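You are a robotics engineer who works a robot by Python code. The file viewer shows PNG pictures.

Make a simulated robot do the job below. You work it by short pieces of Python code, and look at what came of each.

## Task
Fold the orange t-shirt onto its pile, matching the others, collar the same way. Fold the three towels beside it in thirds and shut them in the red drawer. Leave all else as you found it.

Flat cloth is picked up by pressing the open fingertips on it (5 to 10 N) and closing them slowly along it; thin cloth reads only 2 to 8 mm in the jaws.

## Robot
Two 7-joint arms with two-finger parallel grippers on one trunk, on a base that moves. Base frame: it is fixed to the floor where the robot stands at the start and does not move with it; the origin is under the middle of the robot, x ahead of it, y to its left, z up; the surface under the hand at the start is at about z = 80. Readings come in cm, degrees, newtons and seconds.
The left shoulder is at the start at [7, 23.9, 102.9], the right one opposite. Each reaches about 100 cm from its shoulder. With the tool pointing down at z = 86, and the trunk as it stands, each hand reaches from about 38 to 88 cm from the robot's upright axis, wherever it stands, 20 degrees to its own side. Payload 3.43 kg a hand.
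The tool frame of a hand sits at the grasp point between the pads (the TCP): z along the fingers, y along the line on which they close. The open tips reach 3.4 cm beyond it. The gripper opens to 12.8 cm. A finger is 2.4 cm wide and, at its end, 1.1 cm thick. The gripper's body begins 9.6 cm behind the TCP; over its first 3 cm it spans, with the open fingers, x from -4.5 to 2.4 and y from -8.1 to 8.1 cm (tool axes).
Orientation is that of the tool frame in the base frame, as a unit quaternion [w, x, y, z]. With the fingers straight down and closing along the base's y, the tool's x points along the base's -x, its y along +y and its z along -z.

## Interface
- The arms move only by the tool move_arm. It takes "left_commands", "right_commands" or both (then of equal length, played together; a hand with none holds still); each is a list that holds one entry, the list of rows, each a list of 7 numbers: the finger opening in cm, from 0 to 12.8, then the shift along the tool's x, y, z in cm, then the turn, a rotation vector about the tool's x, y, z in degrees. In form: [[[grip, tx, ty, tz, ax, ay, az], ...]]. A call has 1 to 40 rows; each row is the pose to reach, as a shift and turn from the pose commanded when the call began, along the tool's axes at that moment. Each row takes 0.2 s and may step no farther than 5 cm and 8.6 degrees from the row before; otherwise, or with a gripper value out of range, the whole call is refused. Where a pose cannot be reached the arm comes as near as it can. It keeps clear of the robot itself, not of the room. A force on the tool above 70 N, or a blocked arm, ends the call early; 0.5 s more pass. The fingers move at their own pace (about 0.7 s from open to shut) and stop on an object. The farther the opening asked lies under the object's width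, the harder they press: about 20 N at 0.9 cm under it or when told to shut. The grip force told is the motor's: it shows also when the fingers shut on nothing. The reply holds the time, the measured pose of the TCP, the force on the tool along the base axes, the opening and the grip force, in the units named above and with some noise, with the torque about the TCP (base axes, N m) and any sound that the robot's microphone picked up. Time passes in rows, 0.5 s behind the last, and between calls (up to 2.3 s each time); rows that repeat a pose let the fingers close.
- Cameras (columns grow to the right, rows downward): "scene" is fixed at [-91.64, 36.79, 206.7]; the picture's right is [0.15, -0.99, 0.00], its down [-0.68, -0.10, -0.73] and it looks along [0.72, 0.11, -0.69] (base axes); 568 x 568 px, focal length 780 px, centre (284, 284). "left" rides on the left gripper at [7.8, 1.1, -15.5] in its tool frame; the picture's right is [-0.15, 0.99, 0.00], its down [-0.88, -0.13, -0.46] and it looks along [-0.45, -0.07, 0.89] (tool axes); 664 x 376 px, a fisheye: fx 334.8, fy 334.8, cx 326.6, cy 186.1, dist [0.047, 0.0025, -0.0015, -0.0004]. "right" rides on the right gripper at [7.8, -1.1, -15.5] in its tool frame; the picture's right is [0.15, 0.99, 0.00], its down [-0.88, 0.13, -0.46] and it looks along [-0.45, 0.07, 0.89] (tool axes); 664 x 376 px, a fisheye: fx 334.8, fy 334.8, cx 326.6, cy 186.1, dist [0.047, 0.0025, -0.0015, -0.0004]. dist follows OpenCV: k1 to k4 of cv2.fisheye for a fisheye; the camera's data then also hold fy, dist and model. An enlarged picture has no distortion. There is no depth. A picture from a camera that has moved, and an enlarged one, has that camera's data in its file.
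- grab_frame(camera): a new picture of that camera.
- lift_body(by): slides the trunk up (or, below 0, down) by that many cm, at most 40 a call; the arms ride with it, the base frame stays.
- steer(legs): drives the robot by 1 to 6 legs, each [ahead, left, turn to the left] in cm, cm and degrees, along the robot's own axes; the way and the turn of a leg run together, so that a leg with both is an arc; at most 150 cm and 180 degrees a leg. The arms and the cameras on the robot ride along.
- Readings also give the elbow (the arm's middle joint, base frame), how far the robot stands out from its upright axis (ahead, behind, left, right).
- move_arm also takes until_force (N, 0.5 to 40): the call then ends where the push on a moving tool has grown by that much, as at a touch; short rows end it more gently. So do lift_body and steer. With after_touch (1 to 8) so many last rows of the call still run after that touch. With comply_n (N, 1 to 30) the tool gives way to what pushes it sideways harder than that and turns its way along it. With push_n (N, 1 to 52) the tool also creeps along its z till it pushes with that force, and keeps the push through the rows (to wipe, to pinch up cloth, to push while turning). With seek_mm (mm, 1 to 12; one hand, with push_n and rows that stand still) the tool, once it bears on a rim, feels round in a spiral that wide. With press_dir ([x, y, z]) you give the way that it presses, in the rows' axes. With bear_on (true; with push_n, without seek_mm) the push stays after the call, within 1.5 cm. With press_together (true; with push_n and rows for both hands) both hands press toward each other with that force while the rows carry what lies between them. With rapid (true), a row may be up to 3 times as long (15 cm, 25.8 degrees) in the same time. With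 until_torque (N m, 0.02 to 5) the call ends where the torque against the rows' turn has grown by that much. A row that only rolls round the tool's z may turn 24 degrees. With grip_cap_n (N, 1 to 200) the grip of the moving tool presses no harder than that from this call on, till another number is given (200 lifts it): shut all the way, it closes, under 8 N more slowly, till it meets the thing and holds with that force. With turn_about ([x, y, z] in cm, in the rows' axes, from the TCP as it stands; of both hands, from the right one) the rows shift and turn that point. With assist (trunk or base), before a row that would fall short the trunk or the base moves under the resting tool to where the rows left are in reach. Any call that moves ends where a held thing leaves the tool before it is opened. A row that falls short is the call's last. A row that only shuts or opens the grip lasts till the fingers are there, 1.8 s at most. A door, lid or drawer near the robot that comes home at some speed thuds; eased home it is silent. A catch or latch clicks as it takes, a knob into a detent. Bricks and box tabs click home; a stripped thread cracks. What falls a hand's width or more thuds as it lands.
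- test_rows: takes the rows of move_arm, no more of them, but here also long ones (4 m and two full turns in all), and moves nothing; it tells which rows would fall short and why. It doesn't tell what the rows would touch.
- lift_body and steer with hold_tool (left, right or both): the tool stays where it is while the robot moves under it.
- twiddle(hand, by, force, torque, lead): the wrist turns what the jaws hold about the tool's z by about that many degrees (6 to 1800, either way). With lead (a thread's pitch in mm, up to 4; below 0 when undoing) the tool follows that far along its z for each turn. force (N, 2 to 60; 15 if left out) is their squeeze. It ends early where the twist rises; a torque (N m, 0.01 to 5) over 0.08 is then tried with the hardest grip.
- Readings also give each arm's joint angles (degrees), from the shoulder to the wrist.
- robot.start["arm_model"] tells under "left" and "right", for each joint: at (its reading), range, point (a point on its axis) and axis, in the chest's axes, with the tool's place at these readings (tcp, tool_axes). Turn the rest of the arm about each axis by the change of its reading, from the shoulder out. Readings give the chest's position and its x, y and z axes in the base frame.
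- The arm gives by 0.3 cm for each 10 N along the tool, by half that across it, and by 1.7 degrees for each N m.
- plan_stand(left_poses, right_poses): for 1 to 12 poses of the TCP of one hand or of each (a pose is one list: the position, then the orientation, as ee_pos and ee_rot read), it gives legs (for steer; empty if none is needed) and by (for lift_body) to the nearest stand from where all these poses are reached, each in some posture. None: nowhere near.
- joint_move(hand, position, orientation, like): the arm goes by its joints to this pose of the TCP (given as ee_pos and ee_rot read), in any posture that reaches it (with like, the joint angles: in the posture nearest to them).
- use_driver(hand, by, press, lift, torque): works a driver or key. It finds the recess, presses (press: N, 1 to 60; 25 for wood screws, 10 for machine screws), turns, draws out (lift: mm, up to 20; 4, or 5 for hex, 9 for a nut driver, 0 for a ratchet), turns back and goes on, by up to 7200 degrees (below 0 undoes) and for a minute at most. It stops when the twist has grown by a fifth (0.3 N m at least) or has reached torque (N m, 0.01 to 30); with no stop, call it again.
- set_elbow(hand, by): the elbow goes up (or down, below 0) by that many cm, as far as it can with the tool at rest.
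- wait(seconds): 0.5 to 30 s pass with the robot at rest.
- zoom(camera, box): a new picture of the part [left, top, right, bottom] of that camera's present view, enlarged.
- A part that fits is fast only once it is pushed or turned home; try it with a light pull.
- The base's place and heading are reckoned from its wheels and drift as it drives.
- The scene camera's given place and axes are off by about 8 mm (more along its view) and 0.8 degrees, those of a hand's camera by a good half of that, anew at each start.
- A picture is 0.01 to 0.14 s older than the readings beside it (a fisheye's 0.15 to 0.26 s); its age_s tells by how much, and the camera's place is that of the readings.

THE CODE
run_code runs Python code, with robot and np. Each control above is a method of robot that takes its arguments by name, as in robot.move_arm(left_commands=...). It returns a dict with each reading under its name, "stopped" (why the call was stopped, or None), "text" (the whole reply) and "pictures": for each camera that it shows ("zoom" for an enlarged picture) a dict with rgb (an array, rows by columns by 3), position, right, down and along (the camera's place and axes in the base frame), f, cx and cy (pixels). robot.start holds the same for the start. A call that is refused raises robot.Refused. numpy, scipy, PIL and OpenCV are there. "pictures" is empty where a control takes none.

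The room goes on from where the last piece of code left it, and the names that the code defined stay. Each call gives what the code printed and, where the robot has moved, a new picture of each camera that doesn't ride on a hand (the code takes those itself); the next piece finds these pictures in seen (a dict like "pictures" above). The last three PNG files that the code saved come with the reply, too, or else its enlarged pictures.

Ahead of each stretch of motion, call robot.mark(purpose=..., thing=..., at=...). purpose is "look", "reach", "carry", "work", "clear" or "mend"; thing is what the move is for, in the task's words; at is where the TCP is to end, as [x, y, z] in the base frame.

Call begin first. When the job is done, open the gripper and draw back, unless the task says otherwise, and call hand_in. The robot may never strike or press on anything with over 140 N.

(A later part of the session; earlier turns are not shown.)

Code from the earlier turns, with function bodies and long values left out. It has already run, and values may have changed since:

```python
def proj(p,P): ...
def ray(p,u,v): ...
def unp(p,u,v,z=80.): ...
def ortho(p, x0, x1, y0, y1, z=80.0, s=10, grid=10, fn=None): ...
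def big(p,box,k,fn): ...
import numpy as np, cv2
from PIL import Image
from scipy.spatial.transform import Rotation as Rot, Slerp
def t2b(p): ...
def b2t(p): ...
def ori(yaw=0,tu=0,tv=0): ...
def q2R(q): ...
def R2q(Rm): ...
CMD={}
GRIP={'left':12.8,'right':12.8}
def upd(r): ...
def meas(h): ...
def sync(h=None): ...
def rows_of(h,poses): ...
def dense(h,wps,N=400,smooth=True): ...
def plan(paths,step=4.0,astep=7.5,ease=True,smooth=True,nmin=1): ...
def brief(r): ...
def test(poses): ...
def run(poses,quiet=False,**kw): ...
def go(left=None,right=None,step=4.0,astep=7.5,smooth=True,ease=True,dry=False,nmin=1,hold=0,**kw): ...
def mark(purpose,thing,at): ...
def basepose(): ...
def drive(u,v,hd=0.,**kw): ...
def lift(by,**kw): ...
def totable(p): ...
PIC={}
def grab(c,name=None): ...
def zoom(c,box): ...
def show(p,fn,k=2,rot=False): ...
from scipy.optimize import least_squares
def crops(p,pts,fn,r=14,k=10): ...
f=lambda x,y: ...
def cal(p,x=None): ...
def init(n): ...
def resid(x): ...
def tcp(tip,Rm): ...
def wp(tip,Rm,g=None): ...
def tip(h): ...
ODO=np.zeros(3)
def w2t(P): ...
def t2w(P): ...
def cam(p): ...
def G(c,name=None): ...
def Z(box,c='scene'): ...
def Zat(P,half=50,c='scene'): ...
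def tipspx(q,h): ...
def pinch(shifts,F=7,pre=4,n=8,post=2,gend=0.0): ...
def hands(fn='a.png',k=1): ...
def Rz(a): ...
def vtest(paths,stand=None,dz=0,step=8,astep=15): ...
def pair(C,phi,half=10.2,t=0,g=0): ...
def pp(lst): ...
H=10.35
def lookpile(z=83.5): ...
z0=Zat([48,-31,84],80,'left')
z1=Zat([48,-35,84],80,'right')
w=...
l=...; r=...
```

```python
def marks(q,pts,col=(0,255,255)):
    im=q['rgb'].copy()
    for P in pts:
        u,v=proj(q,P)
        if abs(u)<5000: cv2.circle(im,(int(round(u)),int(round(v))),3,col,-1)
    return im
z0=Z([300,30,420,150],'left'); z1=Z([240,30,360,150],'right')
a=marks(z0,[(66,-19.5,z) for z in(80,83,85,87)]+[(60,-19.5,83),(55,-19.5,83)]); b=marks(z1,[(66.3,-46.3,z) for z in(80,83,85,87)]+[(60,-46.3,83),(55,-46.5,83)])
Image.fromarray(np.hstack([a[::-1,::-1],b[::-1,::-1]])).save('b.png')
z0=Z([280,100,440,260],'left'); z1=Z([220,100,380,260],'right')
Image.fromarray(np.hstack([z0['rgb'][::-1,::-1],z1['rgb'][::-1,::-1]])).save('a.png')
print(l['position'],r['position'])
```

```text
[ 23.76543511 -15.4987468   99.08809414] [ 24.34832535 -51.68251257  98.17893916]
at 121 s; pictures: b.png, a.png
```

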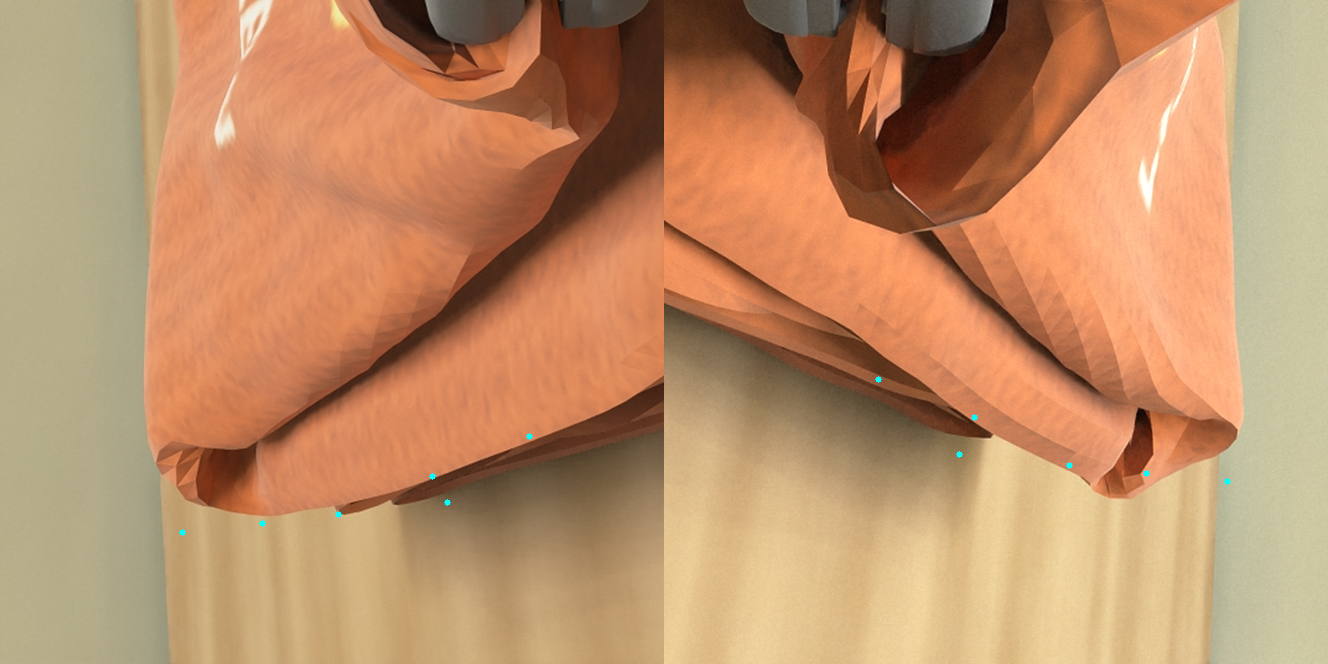

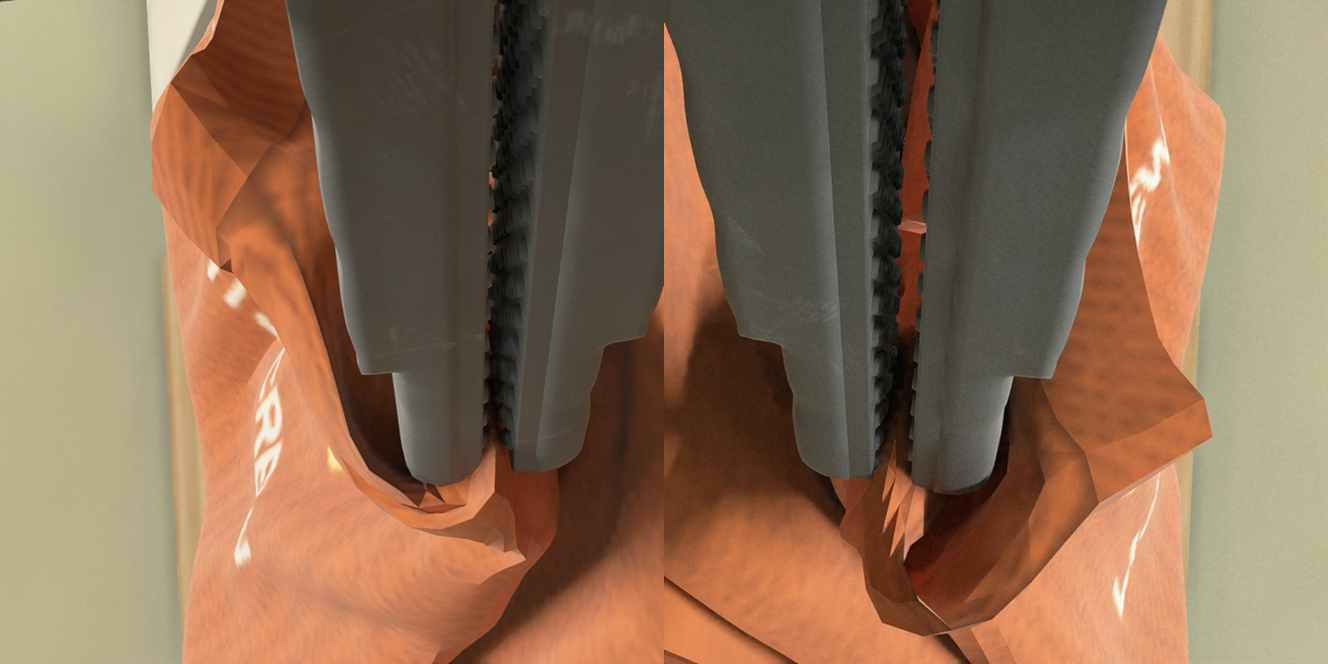

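```python
H2=10.5
seq=[([39.3,88.4],66,0),([38.4,87.3],68,0),([38,86.9],69,0),([37.9,87.2],69,1.2),([37.8,87.7],69,2.3),([37.7,87.8],69,2.3),([36.7,87.9],69,2.3),([34.7,88.1],69,2.3),([32,88.4],69,2.3),([29,89],69,2.3),([26.5,91],66,2.3),([26,94.5],59,3),([27,98.5],51,4),([28.5,102.5],43,5),([30,106],35,6),([31,108],28,6)]
w=pp([pair([u,-33.4,z],0,H2,t,g) for (u,z),t,g in seq])
r=test(w)
if 'every row' in r['text']:
    mark('clear','orange t-shirt',[30,-33.4,111])
    run(w)
    l,r=hands()
    a=ortho(l,20,75,-60,-5,z=85,s=12,grid=5); b=ortho(r,20,75,-60,-5,z=85,s=12,grid=5)
    Image.fromarray(np.hstack([a,b])).save('c.png')
    z0=Zat([46,-31,85],110,'left'); z1=Zat([46,-35,85],110,'right')
    Image.fromarray(np.hstack([z0['rgb'][::-1,::-1],z1['rgb'][::-1,::-1]])).save('b.png')
```

```text
16 rows: left hand would fall short: row 15, 16 (row 15: the arm would meet the robot's body; short by 2.1 cm and 4.0 degrees; another posture of the arm reaches the last pose; with assist the robot looks for a place from which the rows are in reach)
right hand would fall short: row 13, 14, 15, 16 (row 13: joint 4 at its end (1 is at the shoulder); short by 1.7 cm and 3.0 degrees; the last pose is in reach with the trunk moved by -35.0 cm; with assist the robot looks for a place from which the rows are in reach)
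at 123 s; pictures: scene
```

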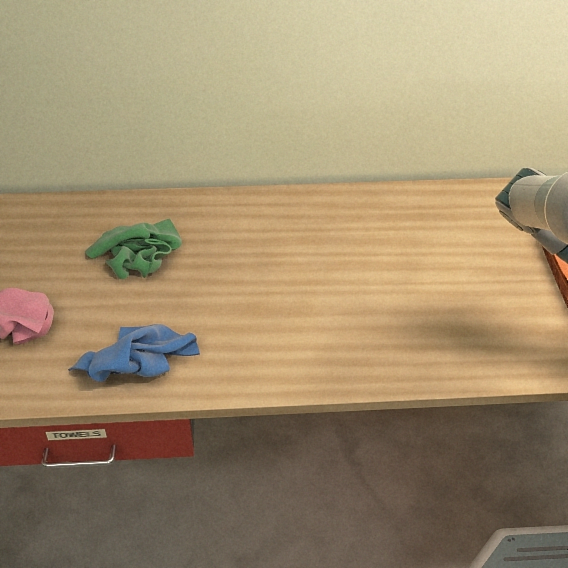

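```python
seq=seq[:9]+[([29.5,88.8],68,2.3),([28,91],64,2.3),([29,94],57,3),([32,97],49,4),([35.5,99.5],41,5),([39,101.5],33,6),([42,103],25,7),([44.5,104],17,8),([45.5,104.5],12,8)]
w=pp([pair([u,-33.4,z],0,H2,t,g) for (u,z),t,g in seq])
r=test(w)
if 'every row' in r['text']:
    mark('clear','orange t-shirt',[45,-33.4,108])
    run(w)
    l,r=hands()
    a=ortho(l,20,75,-60,-5,z=85,s=12,grid=5); b=ortho(r,20,75,-60,-5,z=85,s=12,grid=5)
    Image.fromarray(np.hstack([a,b])).save('c.png')
    z0=Zat([46,-31,85],150,'left'); z1=Zat([46,-35,85],150,'right')
    Image.fromarray(np.hstack([z0['rgb'][::-1,::-1],z1['rgb'][::-1,::-1]])).save('b.png')
```

```text
18 rows: left hand would fall short: row 16, 17, 18 (row 16: the arm would meet the robot's body; short by 2.4 cm and 5.0 degrees; another posture of the arm reaches the last pose; with assist the robot looks for a place from which the rows are in reach)
at 125 s; pictures: scene
```

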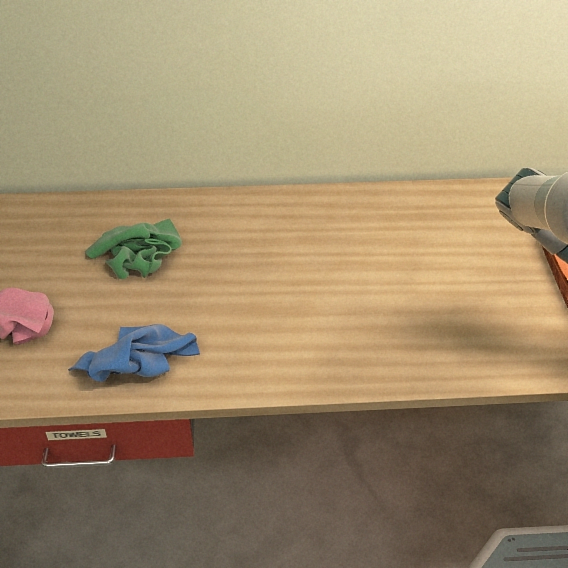

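```python
spread=[0]*10+[0.3,1.5,3,4.5,6,7,8,8.3]
w={'left':[wp([u,-33.4+H2+s*1.2,z],ori(-90,t),g) for ((u,z),t,g),s in zip(seq,spread)],'right':[wp([u,-33.4-H2+s*0.5,z],ori(90,t),g) for ((u,z),t,g),s in zip(seq,spread)]}
r=test(w)
if 'every row' in r['text']:
    mark('clear','orange t-shirt',[45,-27,108])
    run(w)
    l,r=hands()
    a=ortho(l,20,75,-60,-5,z=85,s=12,grid=5); b=ortho(r,20,75,-60,-5,z=85,s=12,grid=5)
    Image.fromarray(np.hstack([a,b])).save('c.png')
    z0=Zat([46,-31,85],150,'left'); z1=Zat([46,-35,85],150,'right')
    Image.fromarray(np.hstack([z0['rgb'][::-1,::-1],z1['rgb'][::-1,::-1]])).save('b.png')
```

```text
18 rows: every row is in reach
Traceback (most recent call last):
  File "code47", line 7, in <module>
    run(w)
    ~~~^^^
Refused: row 13 steps farther than a row can; nothing moved
at 125 s; pictures: scene
```

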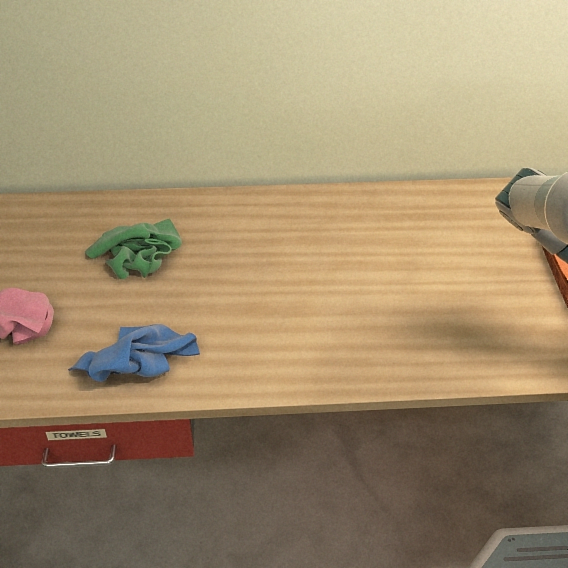

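```python
def subdiv(poses,step=4.6,astep=8.2):
    out={h:[] for h in poses}; prev={h:(CMD[h][0],CMD[h][1],GRIP[h]) for h in poses}
    n=len(next(iter(poses.values())))
    for i in range(n):
        k=1
        for h in poses:
            p,Rm,g=poses[h][i]; p0,R0_,g0=prev[h]
            k=max(k,int(np.ceil(np.linalg.norm(p-p0)/step)),int(np.ceil(np.degrees(Rot.from_matrix(R0_.T@Rm).magnitude())/astep)))
        for h in poses:
            p,Rm,g=poses[h][i]; p0,R0_,g0=prev[h]; rv=Rot.from_matrix(R0_.T@Rm).as_rotvec()
            for j in range(1,k+1): out[h].append((p0+(p-p0)*j/k,R0_@Rot.from_rotvec(rv*j/k).as_matrix(),g0+(g-g0)*j/k))
            prev[h]=(p,Rm,g)
    return out
a={h:v[:10] for h,v in w.items()}
save=dict(CMD),dict(GRIP)
for h in a: CMD[h]=a[h][-1][:2]; GRIP[h]=a[h][-1][2]
b=plan({h:v[10:] for h,v in w.items()},step=4,astep=7.5)
CMD.update(save[0]); GRIP.update(save[1])
mark('clear','orange t-shirt',[45,-27,108])
run({h:a[h]+b[h] for h in a})
l,r=hands()
a=ortho(l,20,75,-60,-5,z=85,s=12,grid=5); b=ortho(r,20,75,-60,-5,z=85,s=12,grid=5)
Image.fromarray(np.hstack([a,b])).save('c.png')
z0=Zat([46,-31,85],150,'left'); z1=Zat([46,-35,85],150,'right')
Image.fromarray(np.hstack([z0['rgb'][::-1,::-1],z1['rgb'][::-1,::-1]])).save('b.png')
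```

```text
left: p[ 44.8 -13.2 107.9] z[ 0.21  0.   -0.98] F[ 0.   0.2 -0.6] w8.0 gf0.0 elb[ 28.  15. 117.] q[  49   17  -56  112   44 -115  -22]
right: p[ 44.8 -40.  107.9] z[ 0.21  0.   -0.98] F[-0.8 -1.  -0.4] w7.98 gf0.0 elb[ 27. -71. 136.] q[ 78  46 -93 119  64 -80 -14]
t=130.1 stopped=None base=[-7.6, -19.97, 11.5] chestz=142.76 left joints allow a turn about the tool's z of: [170.0, -190.0] | right joints allow a turn about the tool's z of: [210.0, -170.0]
at 130 s; pictures: scene, a.png, c.png, b.png
```

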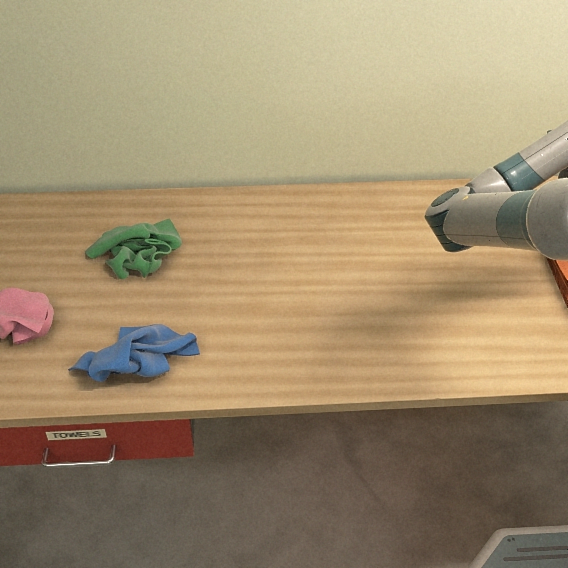

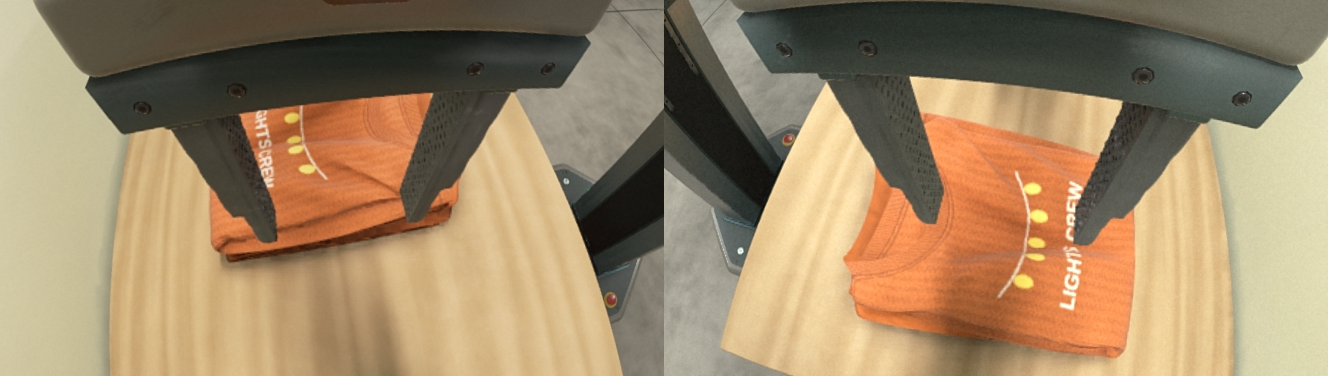

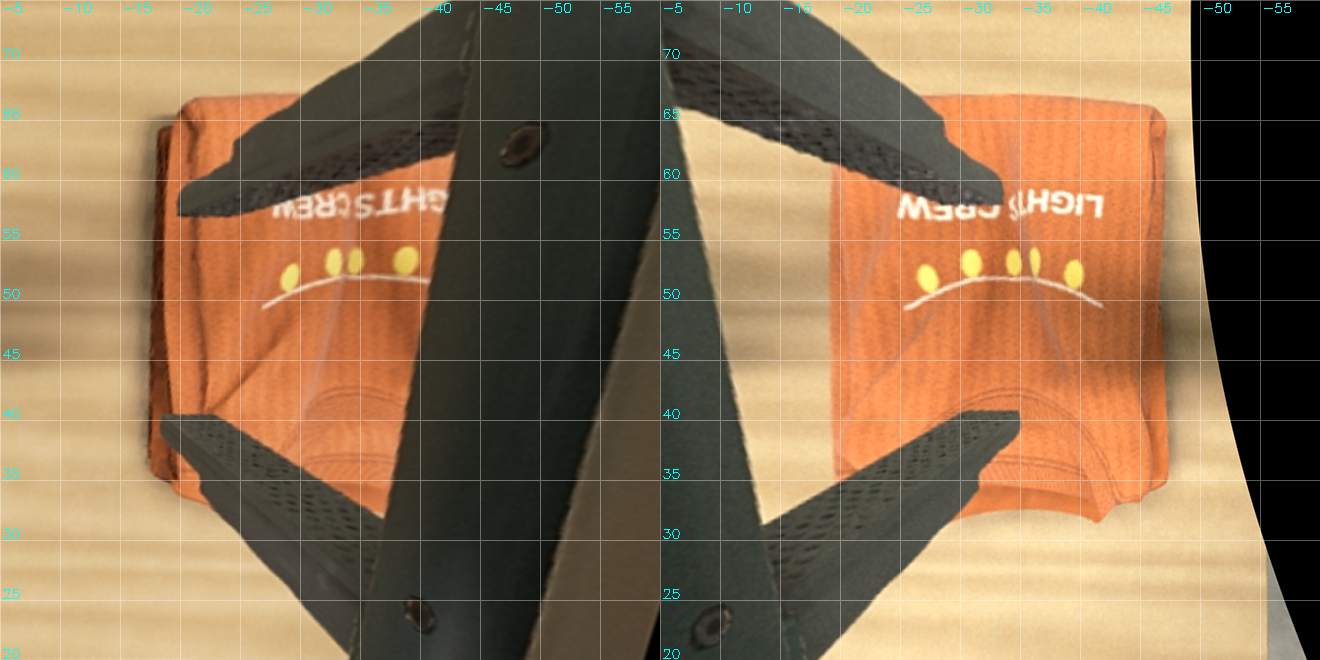

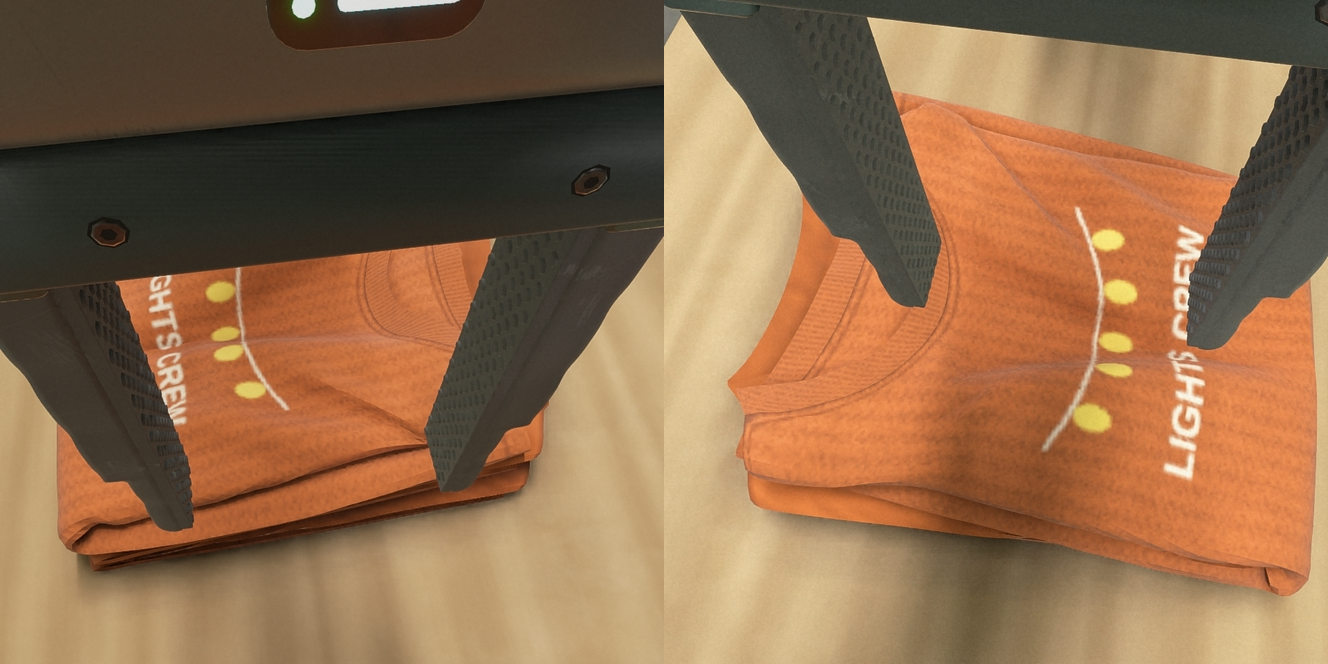

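```python
def tri(qs,uvs):
    A=np.zeros((3,3)); b=np.zeros(3)
    for q,uv in zip(qs,uvs):
        d=ray(q,*uv); M=np.eye(3)-np.outer(d,d); A+=M; b+=M@q['position']
    P=np.linalg.solve(A,b)
    e=[np.linalg.norm(np.cross(ray(q,*uv),P-q['position'])) for q,uv in zip(qs,uvs)]
    return P,max(e)
f0=lambda x,y:(663-x,663-y); f1=lambda x,y:(663-(x-664),663-y)
for a,b in [((250,390),(1108,239)),((229,353),(1120,292)),((225,334),(1115,342)),((220,291),(1114,370)),((288,409),(1078,208))]:
    print(tri([z0,z1],[f0(*a),f1(*b)]))
za=Zat([55,-22,85],55,'left'); zb=Zat([57,-44,85],75,'right')
Image.fromarray(np.hstack([za['rgb'][::-1,::-1],zb['rgb'][::-1,::-1]])).save('b.png')
```

```text
(array([ 51.39757086, -28.15552257,  86.72853553]), np.float64(0.1096800458113424))
(array([ 52.61297848, -31.67376926,  86.67592498]), np.float64(0.10895201049347367))
(array([ 53.09089177, -34.51002929,  85.23117535]), np.float64(0.15934100162146234))
(array([ 52.59918611, -36.95853937,  87.29313819]), np.float64(0.11439205561068212))
(array([ 49.08450743, -26.18301474,  86.37001323]), np.float64(0.03576785847266599))
at 130 s; pictures: b.png
```

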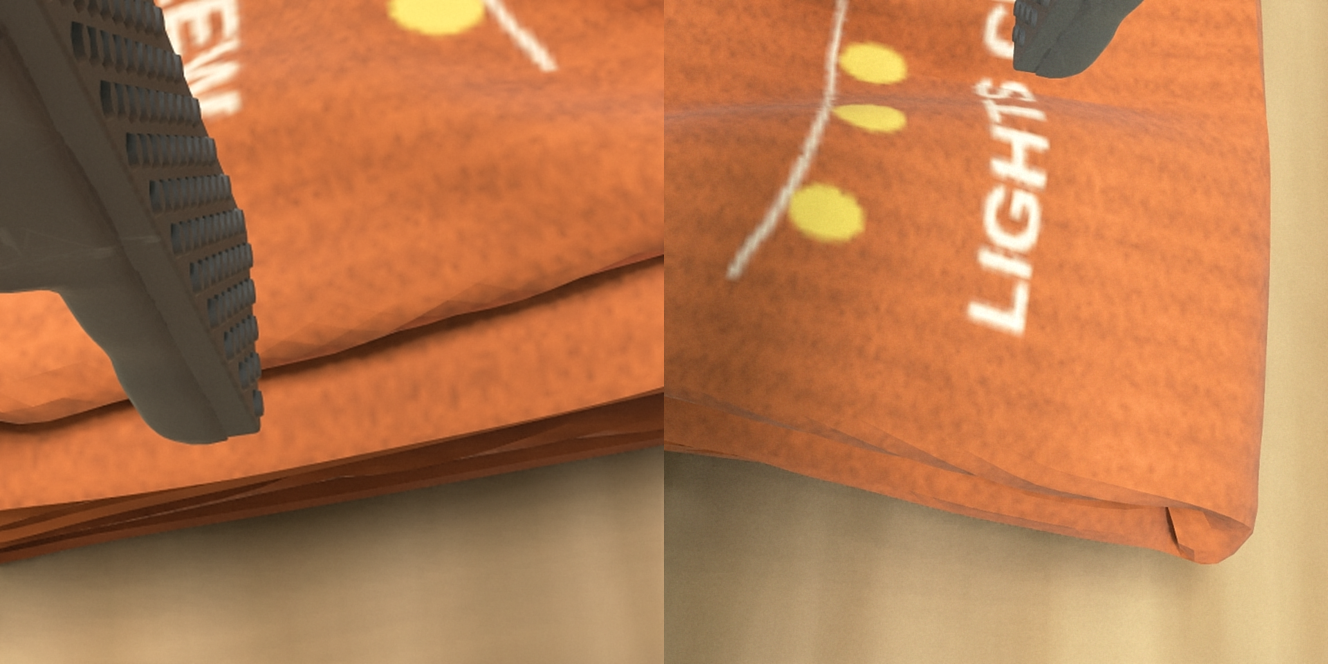

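```python
Rp=ori(90,0)
mark('work','orange t-shirt: pat the fold flat',[53.5,-37.8,88])
go(right=[wp([52,-38,94],ori(90,4),7),wp([53.5,-37.8,88.2],Rp,7)],quiet=True)
go(right=[wp([53.5,-37.8,83.8],Rp,7)],step=1,ease=False,until_force=6); print(tip('right'))
go(right=[wp([53.5,-37.2,88.5],Rp,7),wp([53.3,-33.5,90],Rp,7),wp([53,-29.8,88],Rp,7)],step=3,quiet=True)
go(right=[wp([53,-29.8,83.8],Rp,7)],step=1,ease=False,until_force=6); print(tip('right'))
mark('clear','orange t-shirt',[47,-42,110])
go(right=[wp([52.5,-30.5,92],Rp,7),wp([47,-42,107],ori(90,6),12.8)])
l,r=hands()
z0=Zat([46,-31,85],150,'left'); z1=Zat([48,-35,85],150,'right')
Image.fromarray(np.hstack([z0['rgb'][::-1,::-1],z1['rgb'][::-1,::-1]])).save('b.png')
ortho(r,20,75,-60,-5,z=85.5,s=14,grid=5,fn='c.png')
```

```text
left: p[ 44.8 -13.1 107.8] z[ 0.21  0.   -0.98] F[-0.2  0.2 -0.7] w8.0 gf0.0 elb[ 28.  15. 117.] q[  49   17  -56  112   43 -115  -22]
right: p[ 53.6 -38.1  88.8] z[-0.  0. -1.] F[-0.4  0.5  4.2] w6.97 gf0.1 elb[ 31. -60. 126.] q[ 65  29 -96  75  72 -68 -39]
t=134.0 stopped=stopped in row 5 (right hand): the force on the tool changed by as much as was asked; the commanded pose now lies on the row's line, as far along as the tool got base=[-7.59, -19.97, 11.5] chestz=142.77 right joints allow a turn about the tool's z of: [220.0, -130.0] | stopped in row 5 (right hand): the force on the tool changed by as much as was asked; the commanded pose now lies on the row's line, as far along as the tool got
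[ 53.59927816 -38.05127318  85.4300272 ]
left: p[ 44.8 -13.1 107.8] z[ 0.21  0.   -0.98] F[-0.  -0.1 -0.5] w8.0 gf0.2 elb[ 28.  15. 117.] q[  49   17  -56  112   43 -114  -22]
right: p[ 52.9 -29.8  88.4] z[ 0. -0. -1.] F[-0.7 -0.9  4.6] w6.97 gf0.1 elb[ 33. -54. 125.] q[ 65  21 -96  73  70 -70 -32]
t=138.3 stopped=stopped in row 5 (right hand): the force on the tool changed by as much as was asked; the commanded pose now lies on the row's line, as far along as the tool got base=[-7.59, -19.97, 11.5] chestz=142.87 right joints allow a turn about the tool's z of: [250.0, -140.0] | stopped in row 5 (right hand): the force on the tool changed by as much as was asked; the commanded pose now lies on the row's line, as far along as the tool got
[ 52.93347382 -29.76412873  84.98003402]
left: p[ 44.8 -13.2 107.8] z[ 0.21  0.   -0.98] F[-0.   0.3 -0.3] w8.0 gf0.1 elb[ 28.  15. 117.] q[  49   17  -56  112   43 -115  -22]
right: p[ 46.6 -42.1 110.4] z[ 0.1   0.   -0.99] F[-0.3  0.8 -0.6] w12.81 gf0.1 elb[ 27. -71. 137.] q[ 79  47 -90 112  75 -83 -24]
t=140.8 stopped=None base=[-7.59, -19.97, 11.5] chestz=142.87 right joints allow a turn about the tool's z of: [200.0, -150.0]
at 141 s; pictures: scene, a.png, b.png, c.png
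```

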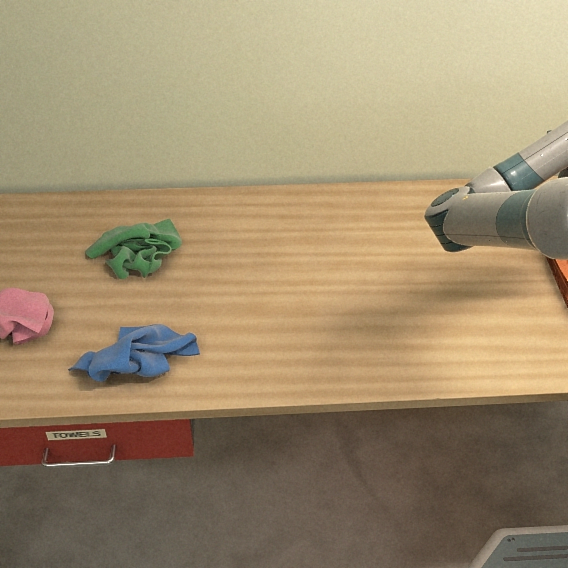

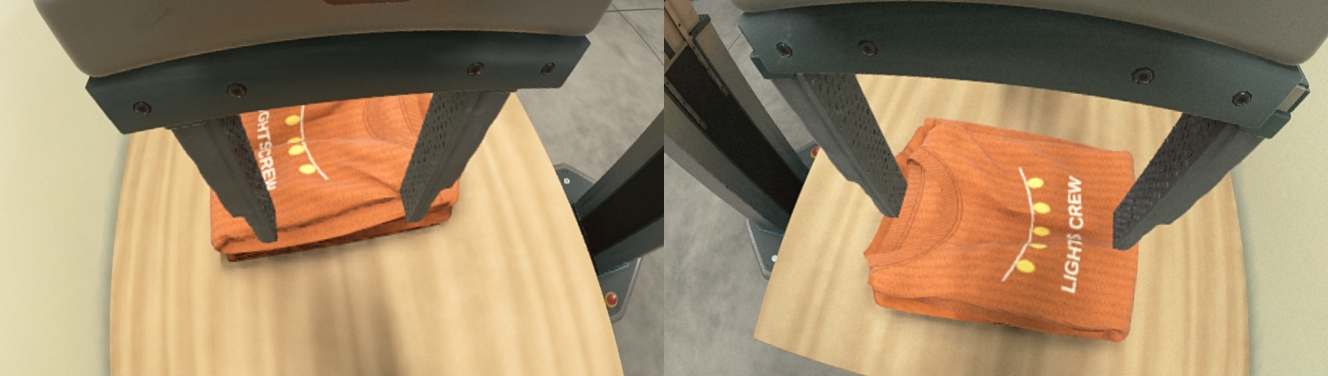

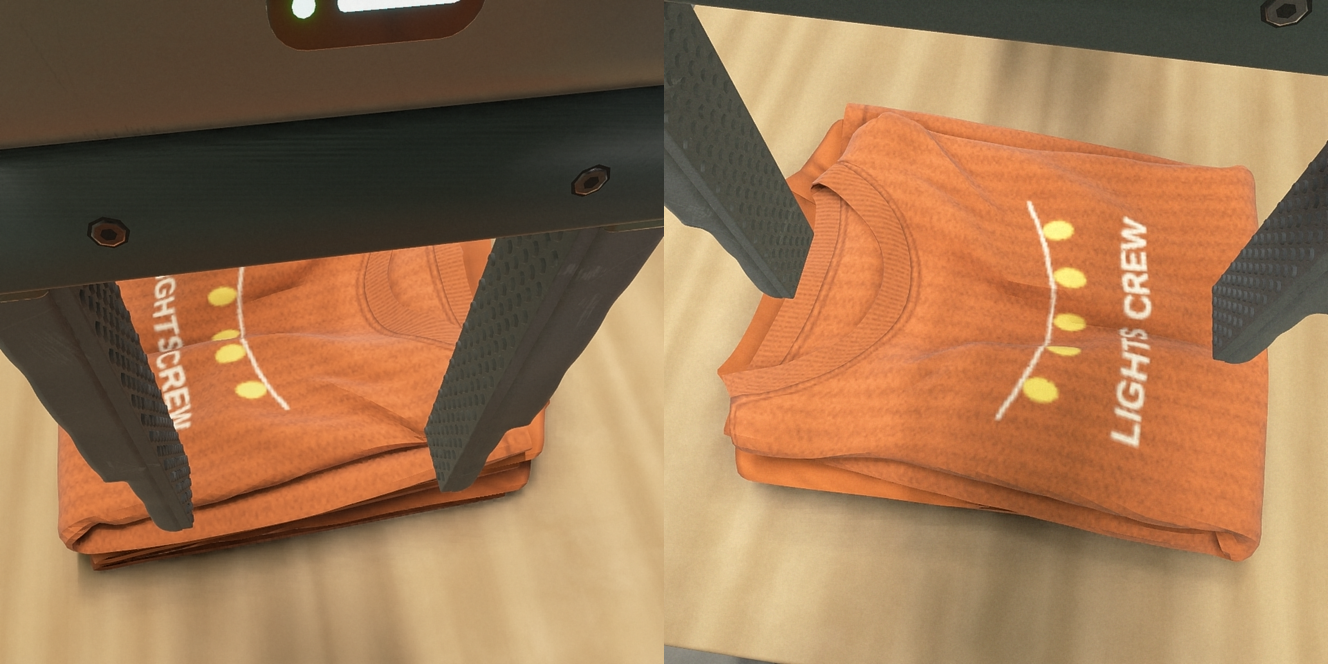

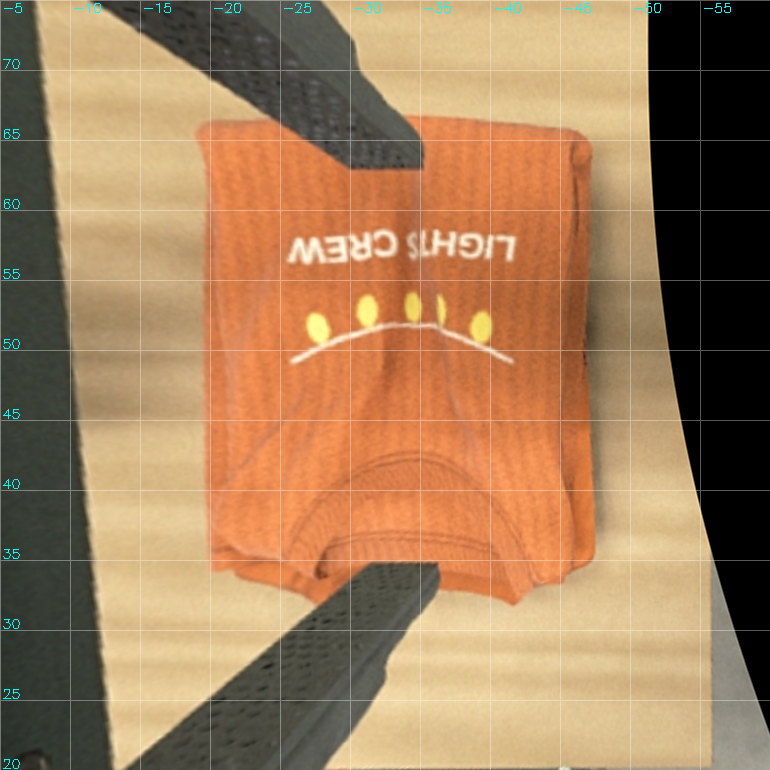

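```python
zd=Z([0,400,200,500])
mark('reach','red drawer',[12,92,95])
drive(-12,45,60)
lift(-13)
l,r=hands()
s=G('scene'); crops(s,[tuple(x) for h in('left','right') for x in tipspx(s,h)],'b.png')
ortho(r,10,95,50,135,z=81,s=10,fn='c.png')
PIC['d0']=zd; PIC['dL']=l; PIC['dR']=r
```

```text
left: p[  9.6  96.6 107.8] z[ 0.1   0.18 -0.98] F[-0.1 -0.4 -0.1] w8.0 gf0.2 elb[-23.  96. 117.] q[  49   17  -56  112   43 -115  -22]
right: p[ 35.7  84.2 110.3] z[ 0.05  0.09 -0.99] F[-0.1 -0.3 -0.6] w12.81 gf0.1 elb[ 52.  53. 137.] q[ 79  47 -90 112  75 -84 -24]
t=145.0 stopped=None base=[-21.62, 41.67, 72.5] chestz=142.87 cut short: leg 1
base(table) [-12.9  45.1  61. ]
left: p[ 9.7 96.6 94.9] z[ 0.1   0.18 -0.98] F[-0.   0.3 -0.1] w8.0 gf0.2 elb[-23.  96. 104.] q[  49   17  -56  112   43 -115  -22]
right: p[35.8 84.2 97.4] z[ 0.05  0.09 -0.99] F[ 0.1 -0.1 -0.4] w12.81 gf0.1 elb[ 52.  53. 124.] q[ 79  47 -90 112  75 -84 -24]
t=147.1 stopped=None base=[-21.62, 41.67, 72.5] chestz=129.83
at 147 s; pictures: scene, a.png, b.png, c.png
```

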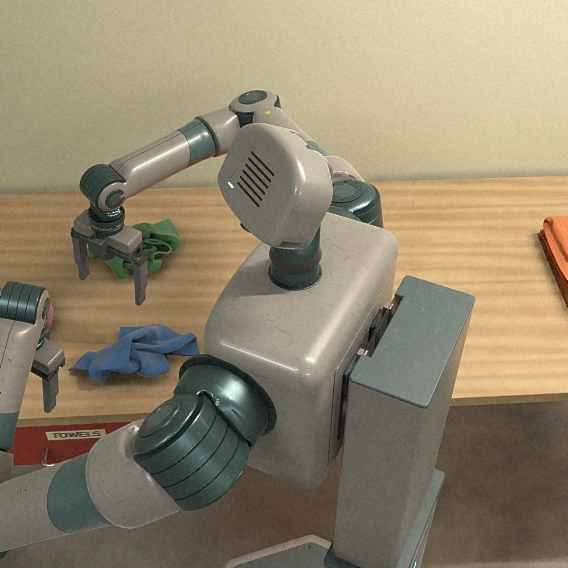

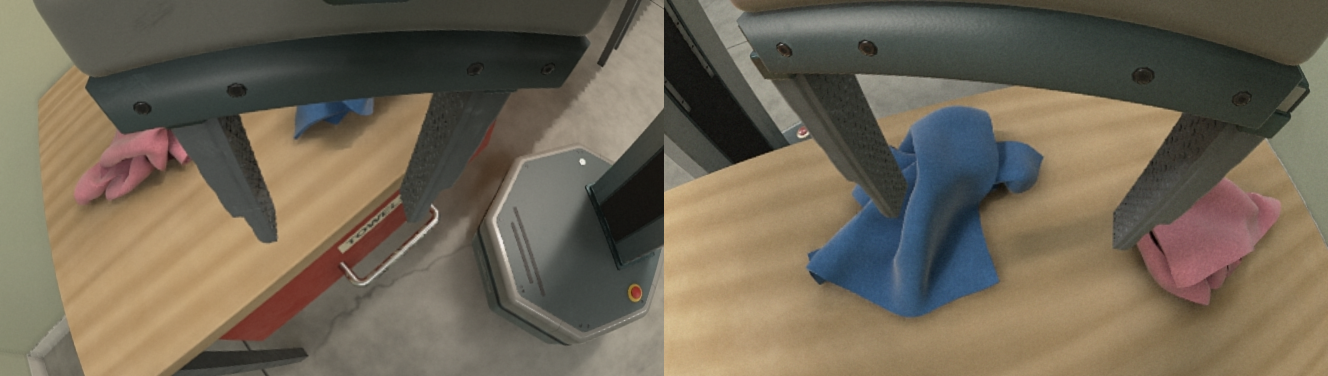

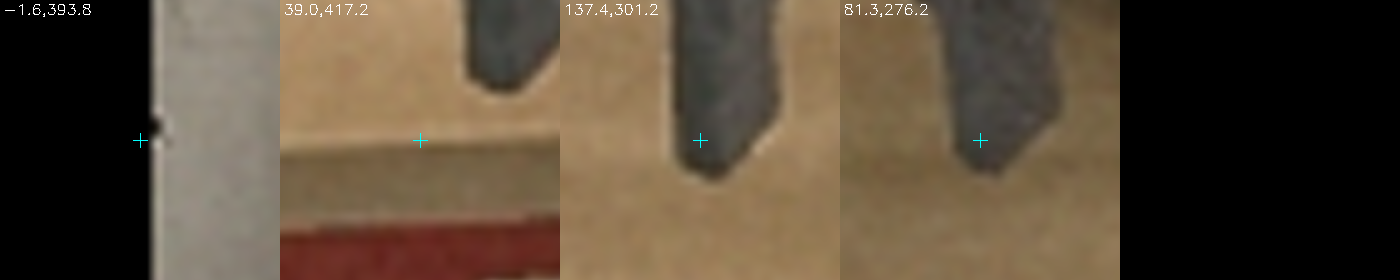

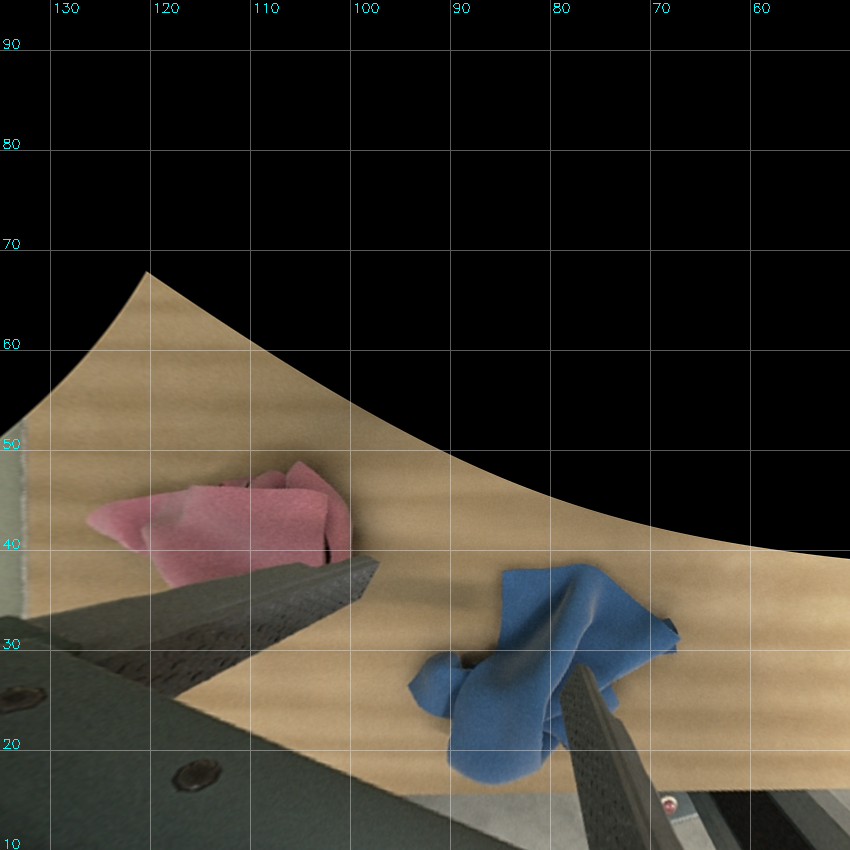

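```python
zl=Z([205,70,345,210],'left'); zr=Z([270,45,530,305],'right')
PIC['hzl']=zl; PIC['bzr']=zr
Image.fromarray(np.hstack([zl['rgb'],zr['rgb']])).save('a.png')
show(zd,'b.png',2)
zb=Z([60,290,210,440]); show(zb,'c.png',2); PIC['bzs']=zb
print(zd['rgb'].shape)
```

```text
(568, 568, 3)
at 147 s; pictures: a.png, b.png, c.png
```

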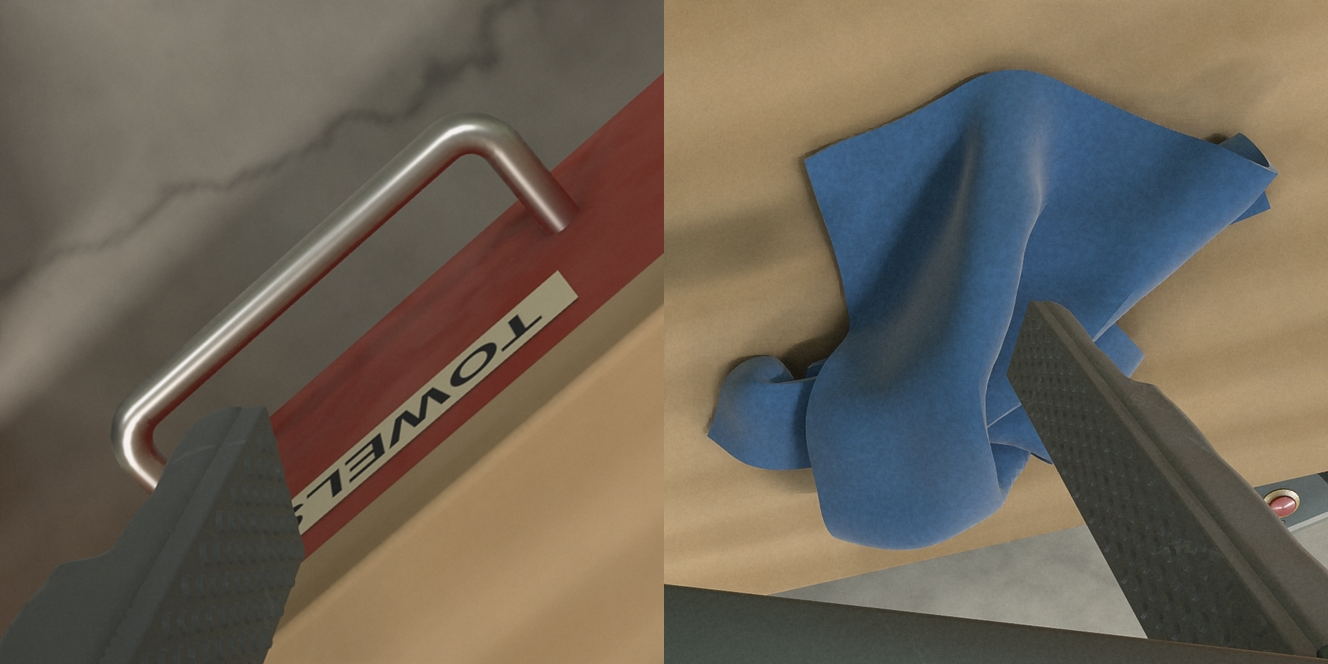

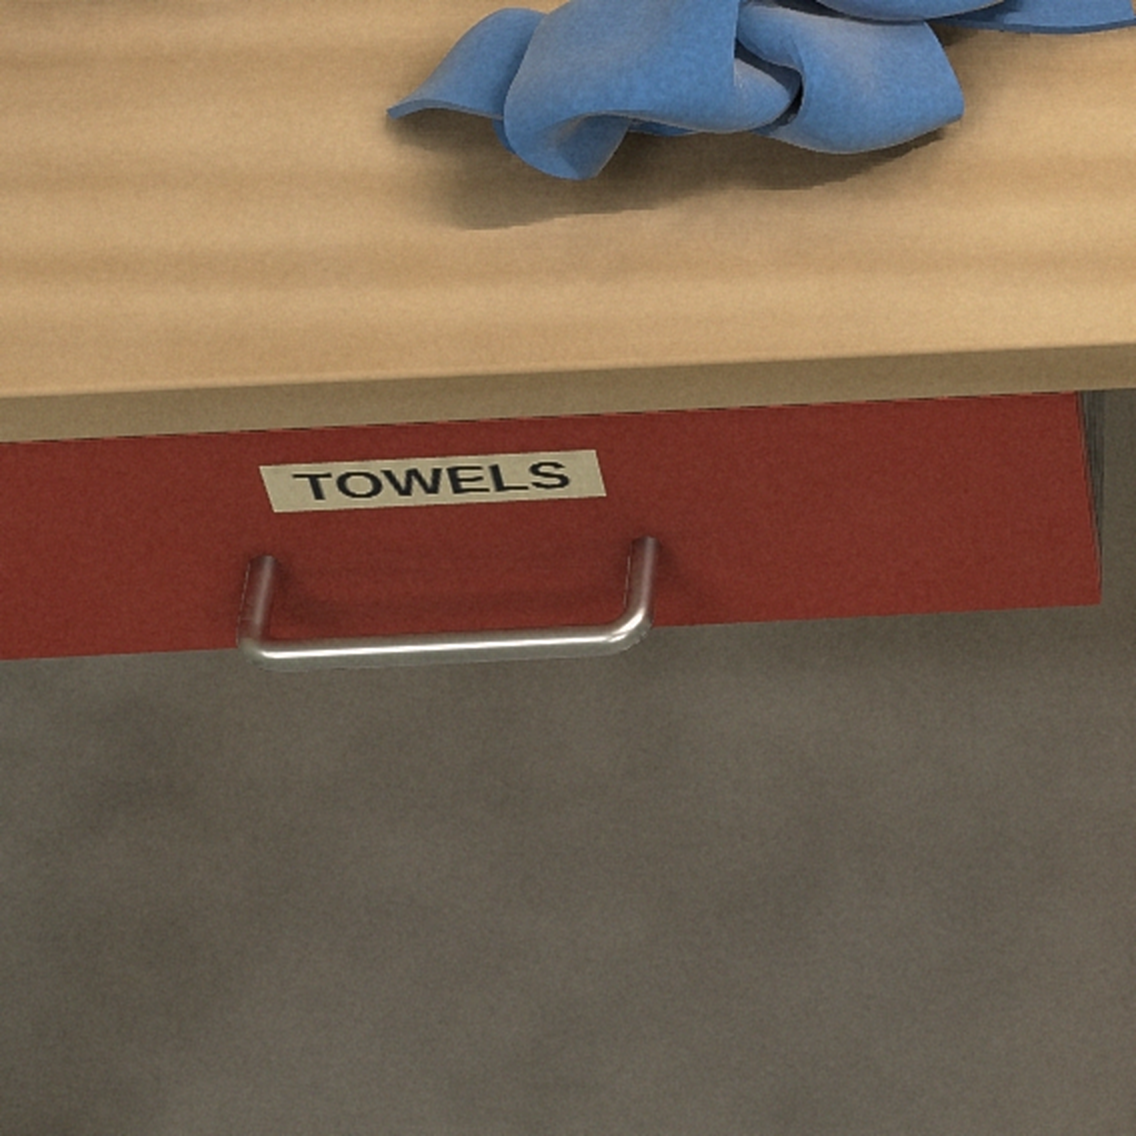

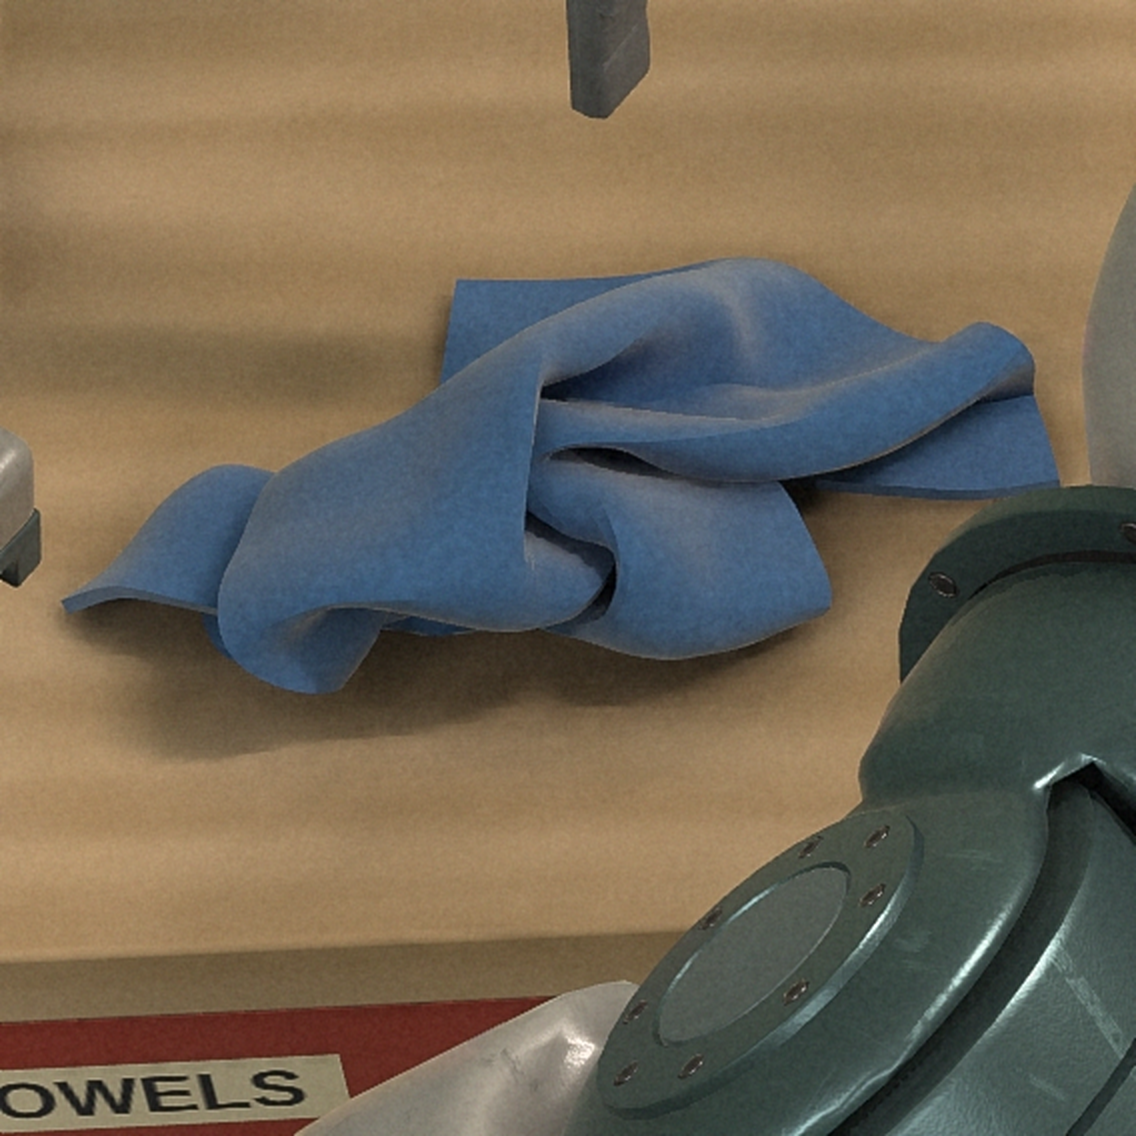

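```python
def moved(q,d):
    A=Rz(d[2]); o=dict(q); o['position']=A@q['position']+[d[0],d[1],0]
    for k in('right','down','along'): o[k]=A@q[k]
    return o
h2=lambda x,y:(x/2-.25,y/2-.25)
M={'labTL':(zd,h2(260,466),zl,(578,296)),'labBL':(zd,h2(274,512),zl,(558,271)),'mountL':(zd,h2(264,565),zl,(566,218)),'barL':(zd,h2(255,650),zl,(472,131)),'barR':(zd,h2(635,632),zl,(133,428)),
'A':(zb,h2(457,281),zr,(141,157)),'C':(zb,h2(64,603),zr,(44,434)),'B':(zb,h2(1059,484),zr,(606,208))}
def fitodo(M,zfix={},extra=None):
    def res(d):
        out=[]
        for n,(s,a,c,b) in M.items():
            s2=moved(s,d); P,e=tri([s2,c],[a,b]); out+=list(np.cross(ray(c,*b),P-c['position'])/0.1)
            if n in zfix: out.append((P[2]-zfix[n])/0.2)
        if extra: out+=extra(d)
        return np.r_[out,d/np.array([3,3,2])]
    d=least_squares(res,np.zeros(3)).x
    P={n:tri([moved(s,d),c],[a,b]) for n,(s,a,c,b) in M.items()}
    return d,P
def edge(d):
    e1=unp(moved(zd,d),*h2(10,396),z=80.05); e2=unp(moved(zd,d),*h2(1120,344),z=80.05); t=(e2-e1)/np.linalg.norm(e2-e1)
    return [np.cross(t,unp(c,*uv,z=80.05)-e1)[2]/0.2 for c,uv in((zl,(280,632)),(zl,(660,308)),(zr,(110,593)),(zr,(650,472)))]
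d,P=fitodo(M,{'A':80.45},edge); print(d,edge(d))
for n,(p,e) in P.items(): print(n,p.round(1),round(e,2))
```

```text
[-0.0346709   1.10890534  0.34639575] [np.float64(-0.06215603651005902), np.float64(-0.22933224885034098), np.float64(1.719040927921575), np.float64(2.028584699637074)]
labTL [14.7 98.5 74.6] 0.05
labBL [14.7 98.5 71.8] 0.0
mountL [14.8 99.6 68.3] 0.04
barL [11.  99.2 68.6] 0.07
barR [11.6 85.8 67.7] 0.19
A [37.9 84.7 80.9] 0.08
C [26.2 94.4 80.5] 0.08
B [29.5 67.  80.5] 0.02
at 147 s; pictures: none, as the robot has not moved
```

```python
def addodo(d):
    ODO[:2]=(Rz(d[2])@[ODO[0],ODO[1],0])[:2]+d[:2]; ODO[2]+=d[2]
addodo(d); print(ODO)
Rh=ori(-90,35); bar=np.array([11.25,92.7,68.3]); zh=Rh[:,2]
w=dict(left=[wp([5,94.5,83],ori(-65,22),5),wp(bar-4*zh,Rh,2.8)])
r=go(**w,dry=True)
go(left=w['left']+[wp(bar+1.5*zh,Rh,2.8),wp(bar+1.5*zh-[38,0,0],Rh,2.8)],dry=True,smooth=False)
if 'every row' in r['text']:
    mark('reach','red drawer handle',tcp(bar+1.5*zh,Rh))
    go(**w)
    l=G('left'); z=Z([230,40,430,240],'left'); PIC['hz2']=z
    Image.fromarray(marks(z,[bar+[0,k,0] for k in(-6.5,-3,0,3,6.5)]+[[14.8,99.6,68.3],[14.7,98.5,71.8],[14.7,98.5,74.6]])).resize((1100,1100)).save('a.png')
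```

```text
[-0.13799421  1.65829072  0.34639575]
10 rows: every row is in reach
21 rows: every row is in reach
left: p[ 7.1 92.6 74.3] z[ 0.58 -0.   -0.82] F[-0.  -1.1 -1. ] w2.71 gf0.0 elb[-40.  92. 100.] q[ 34  36 -74 105  40 -48 -85]
right: p[35.7 84.1 97.4] z[ 0.05  0.09 -0.99] F[-0.1  0.  -0.1] w12.81 gf0.0 elb[ 52.  53. 124.] q[ 79  47 -90 112  75 -83 -24]
t=150.4 stopped=None base=[-21.62, 41.67, 72.5] chestz=129.95 left joints allow a turn about the tool's z of: [180.0, -240.0]
at 150 s; pictures: scene, a.png
```

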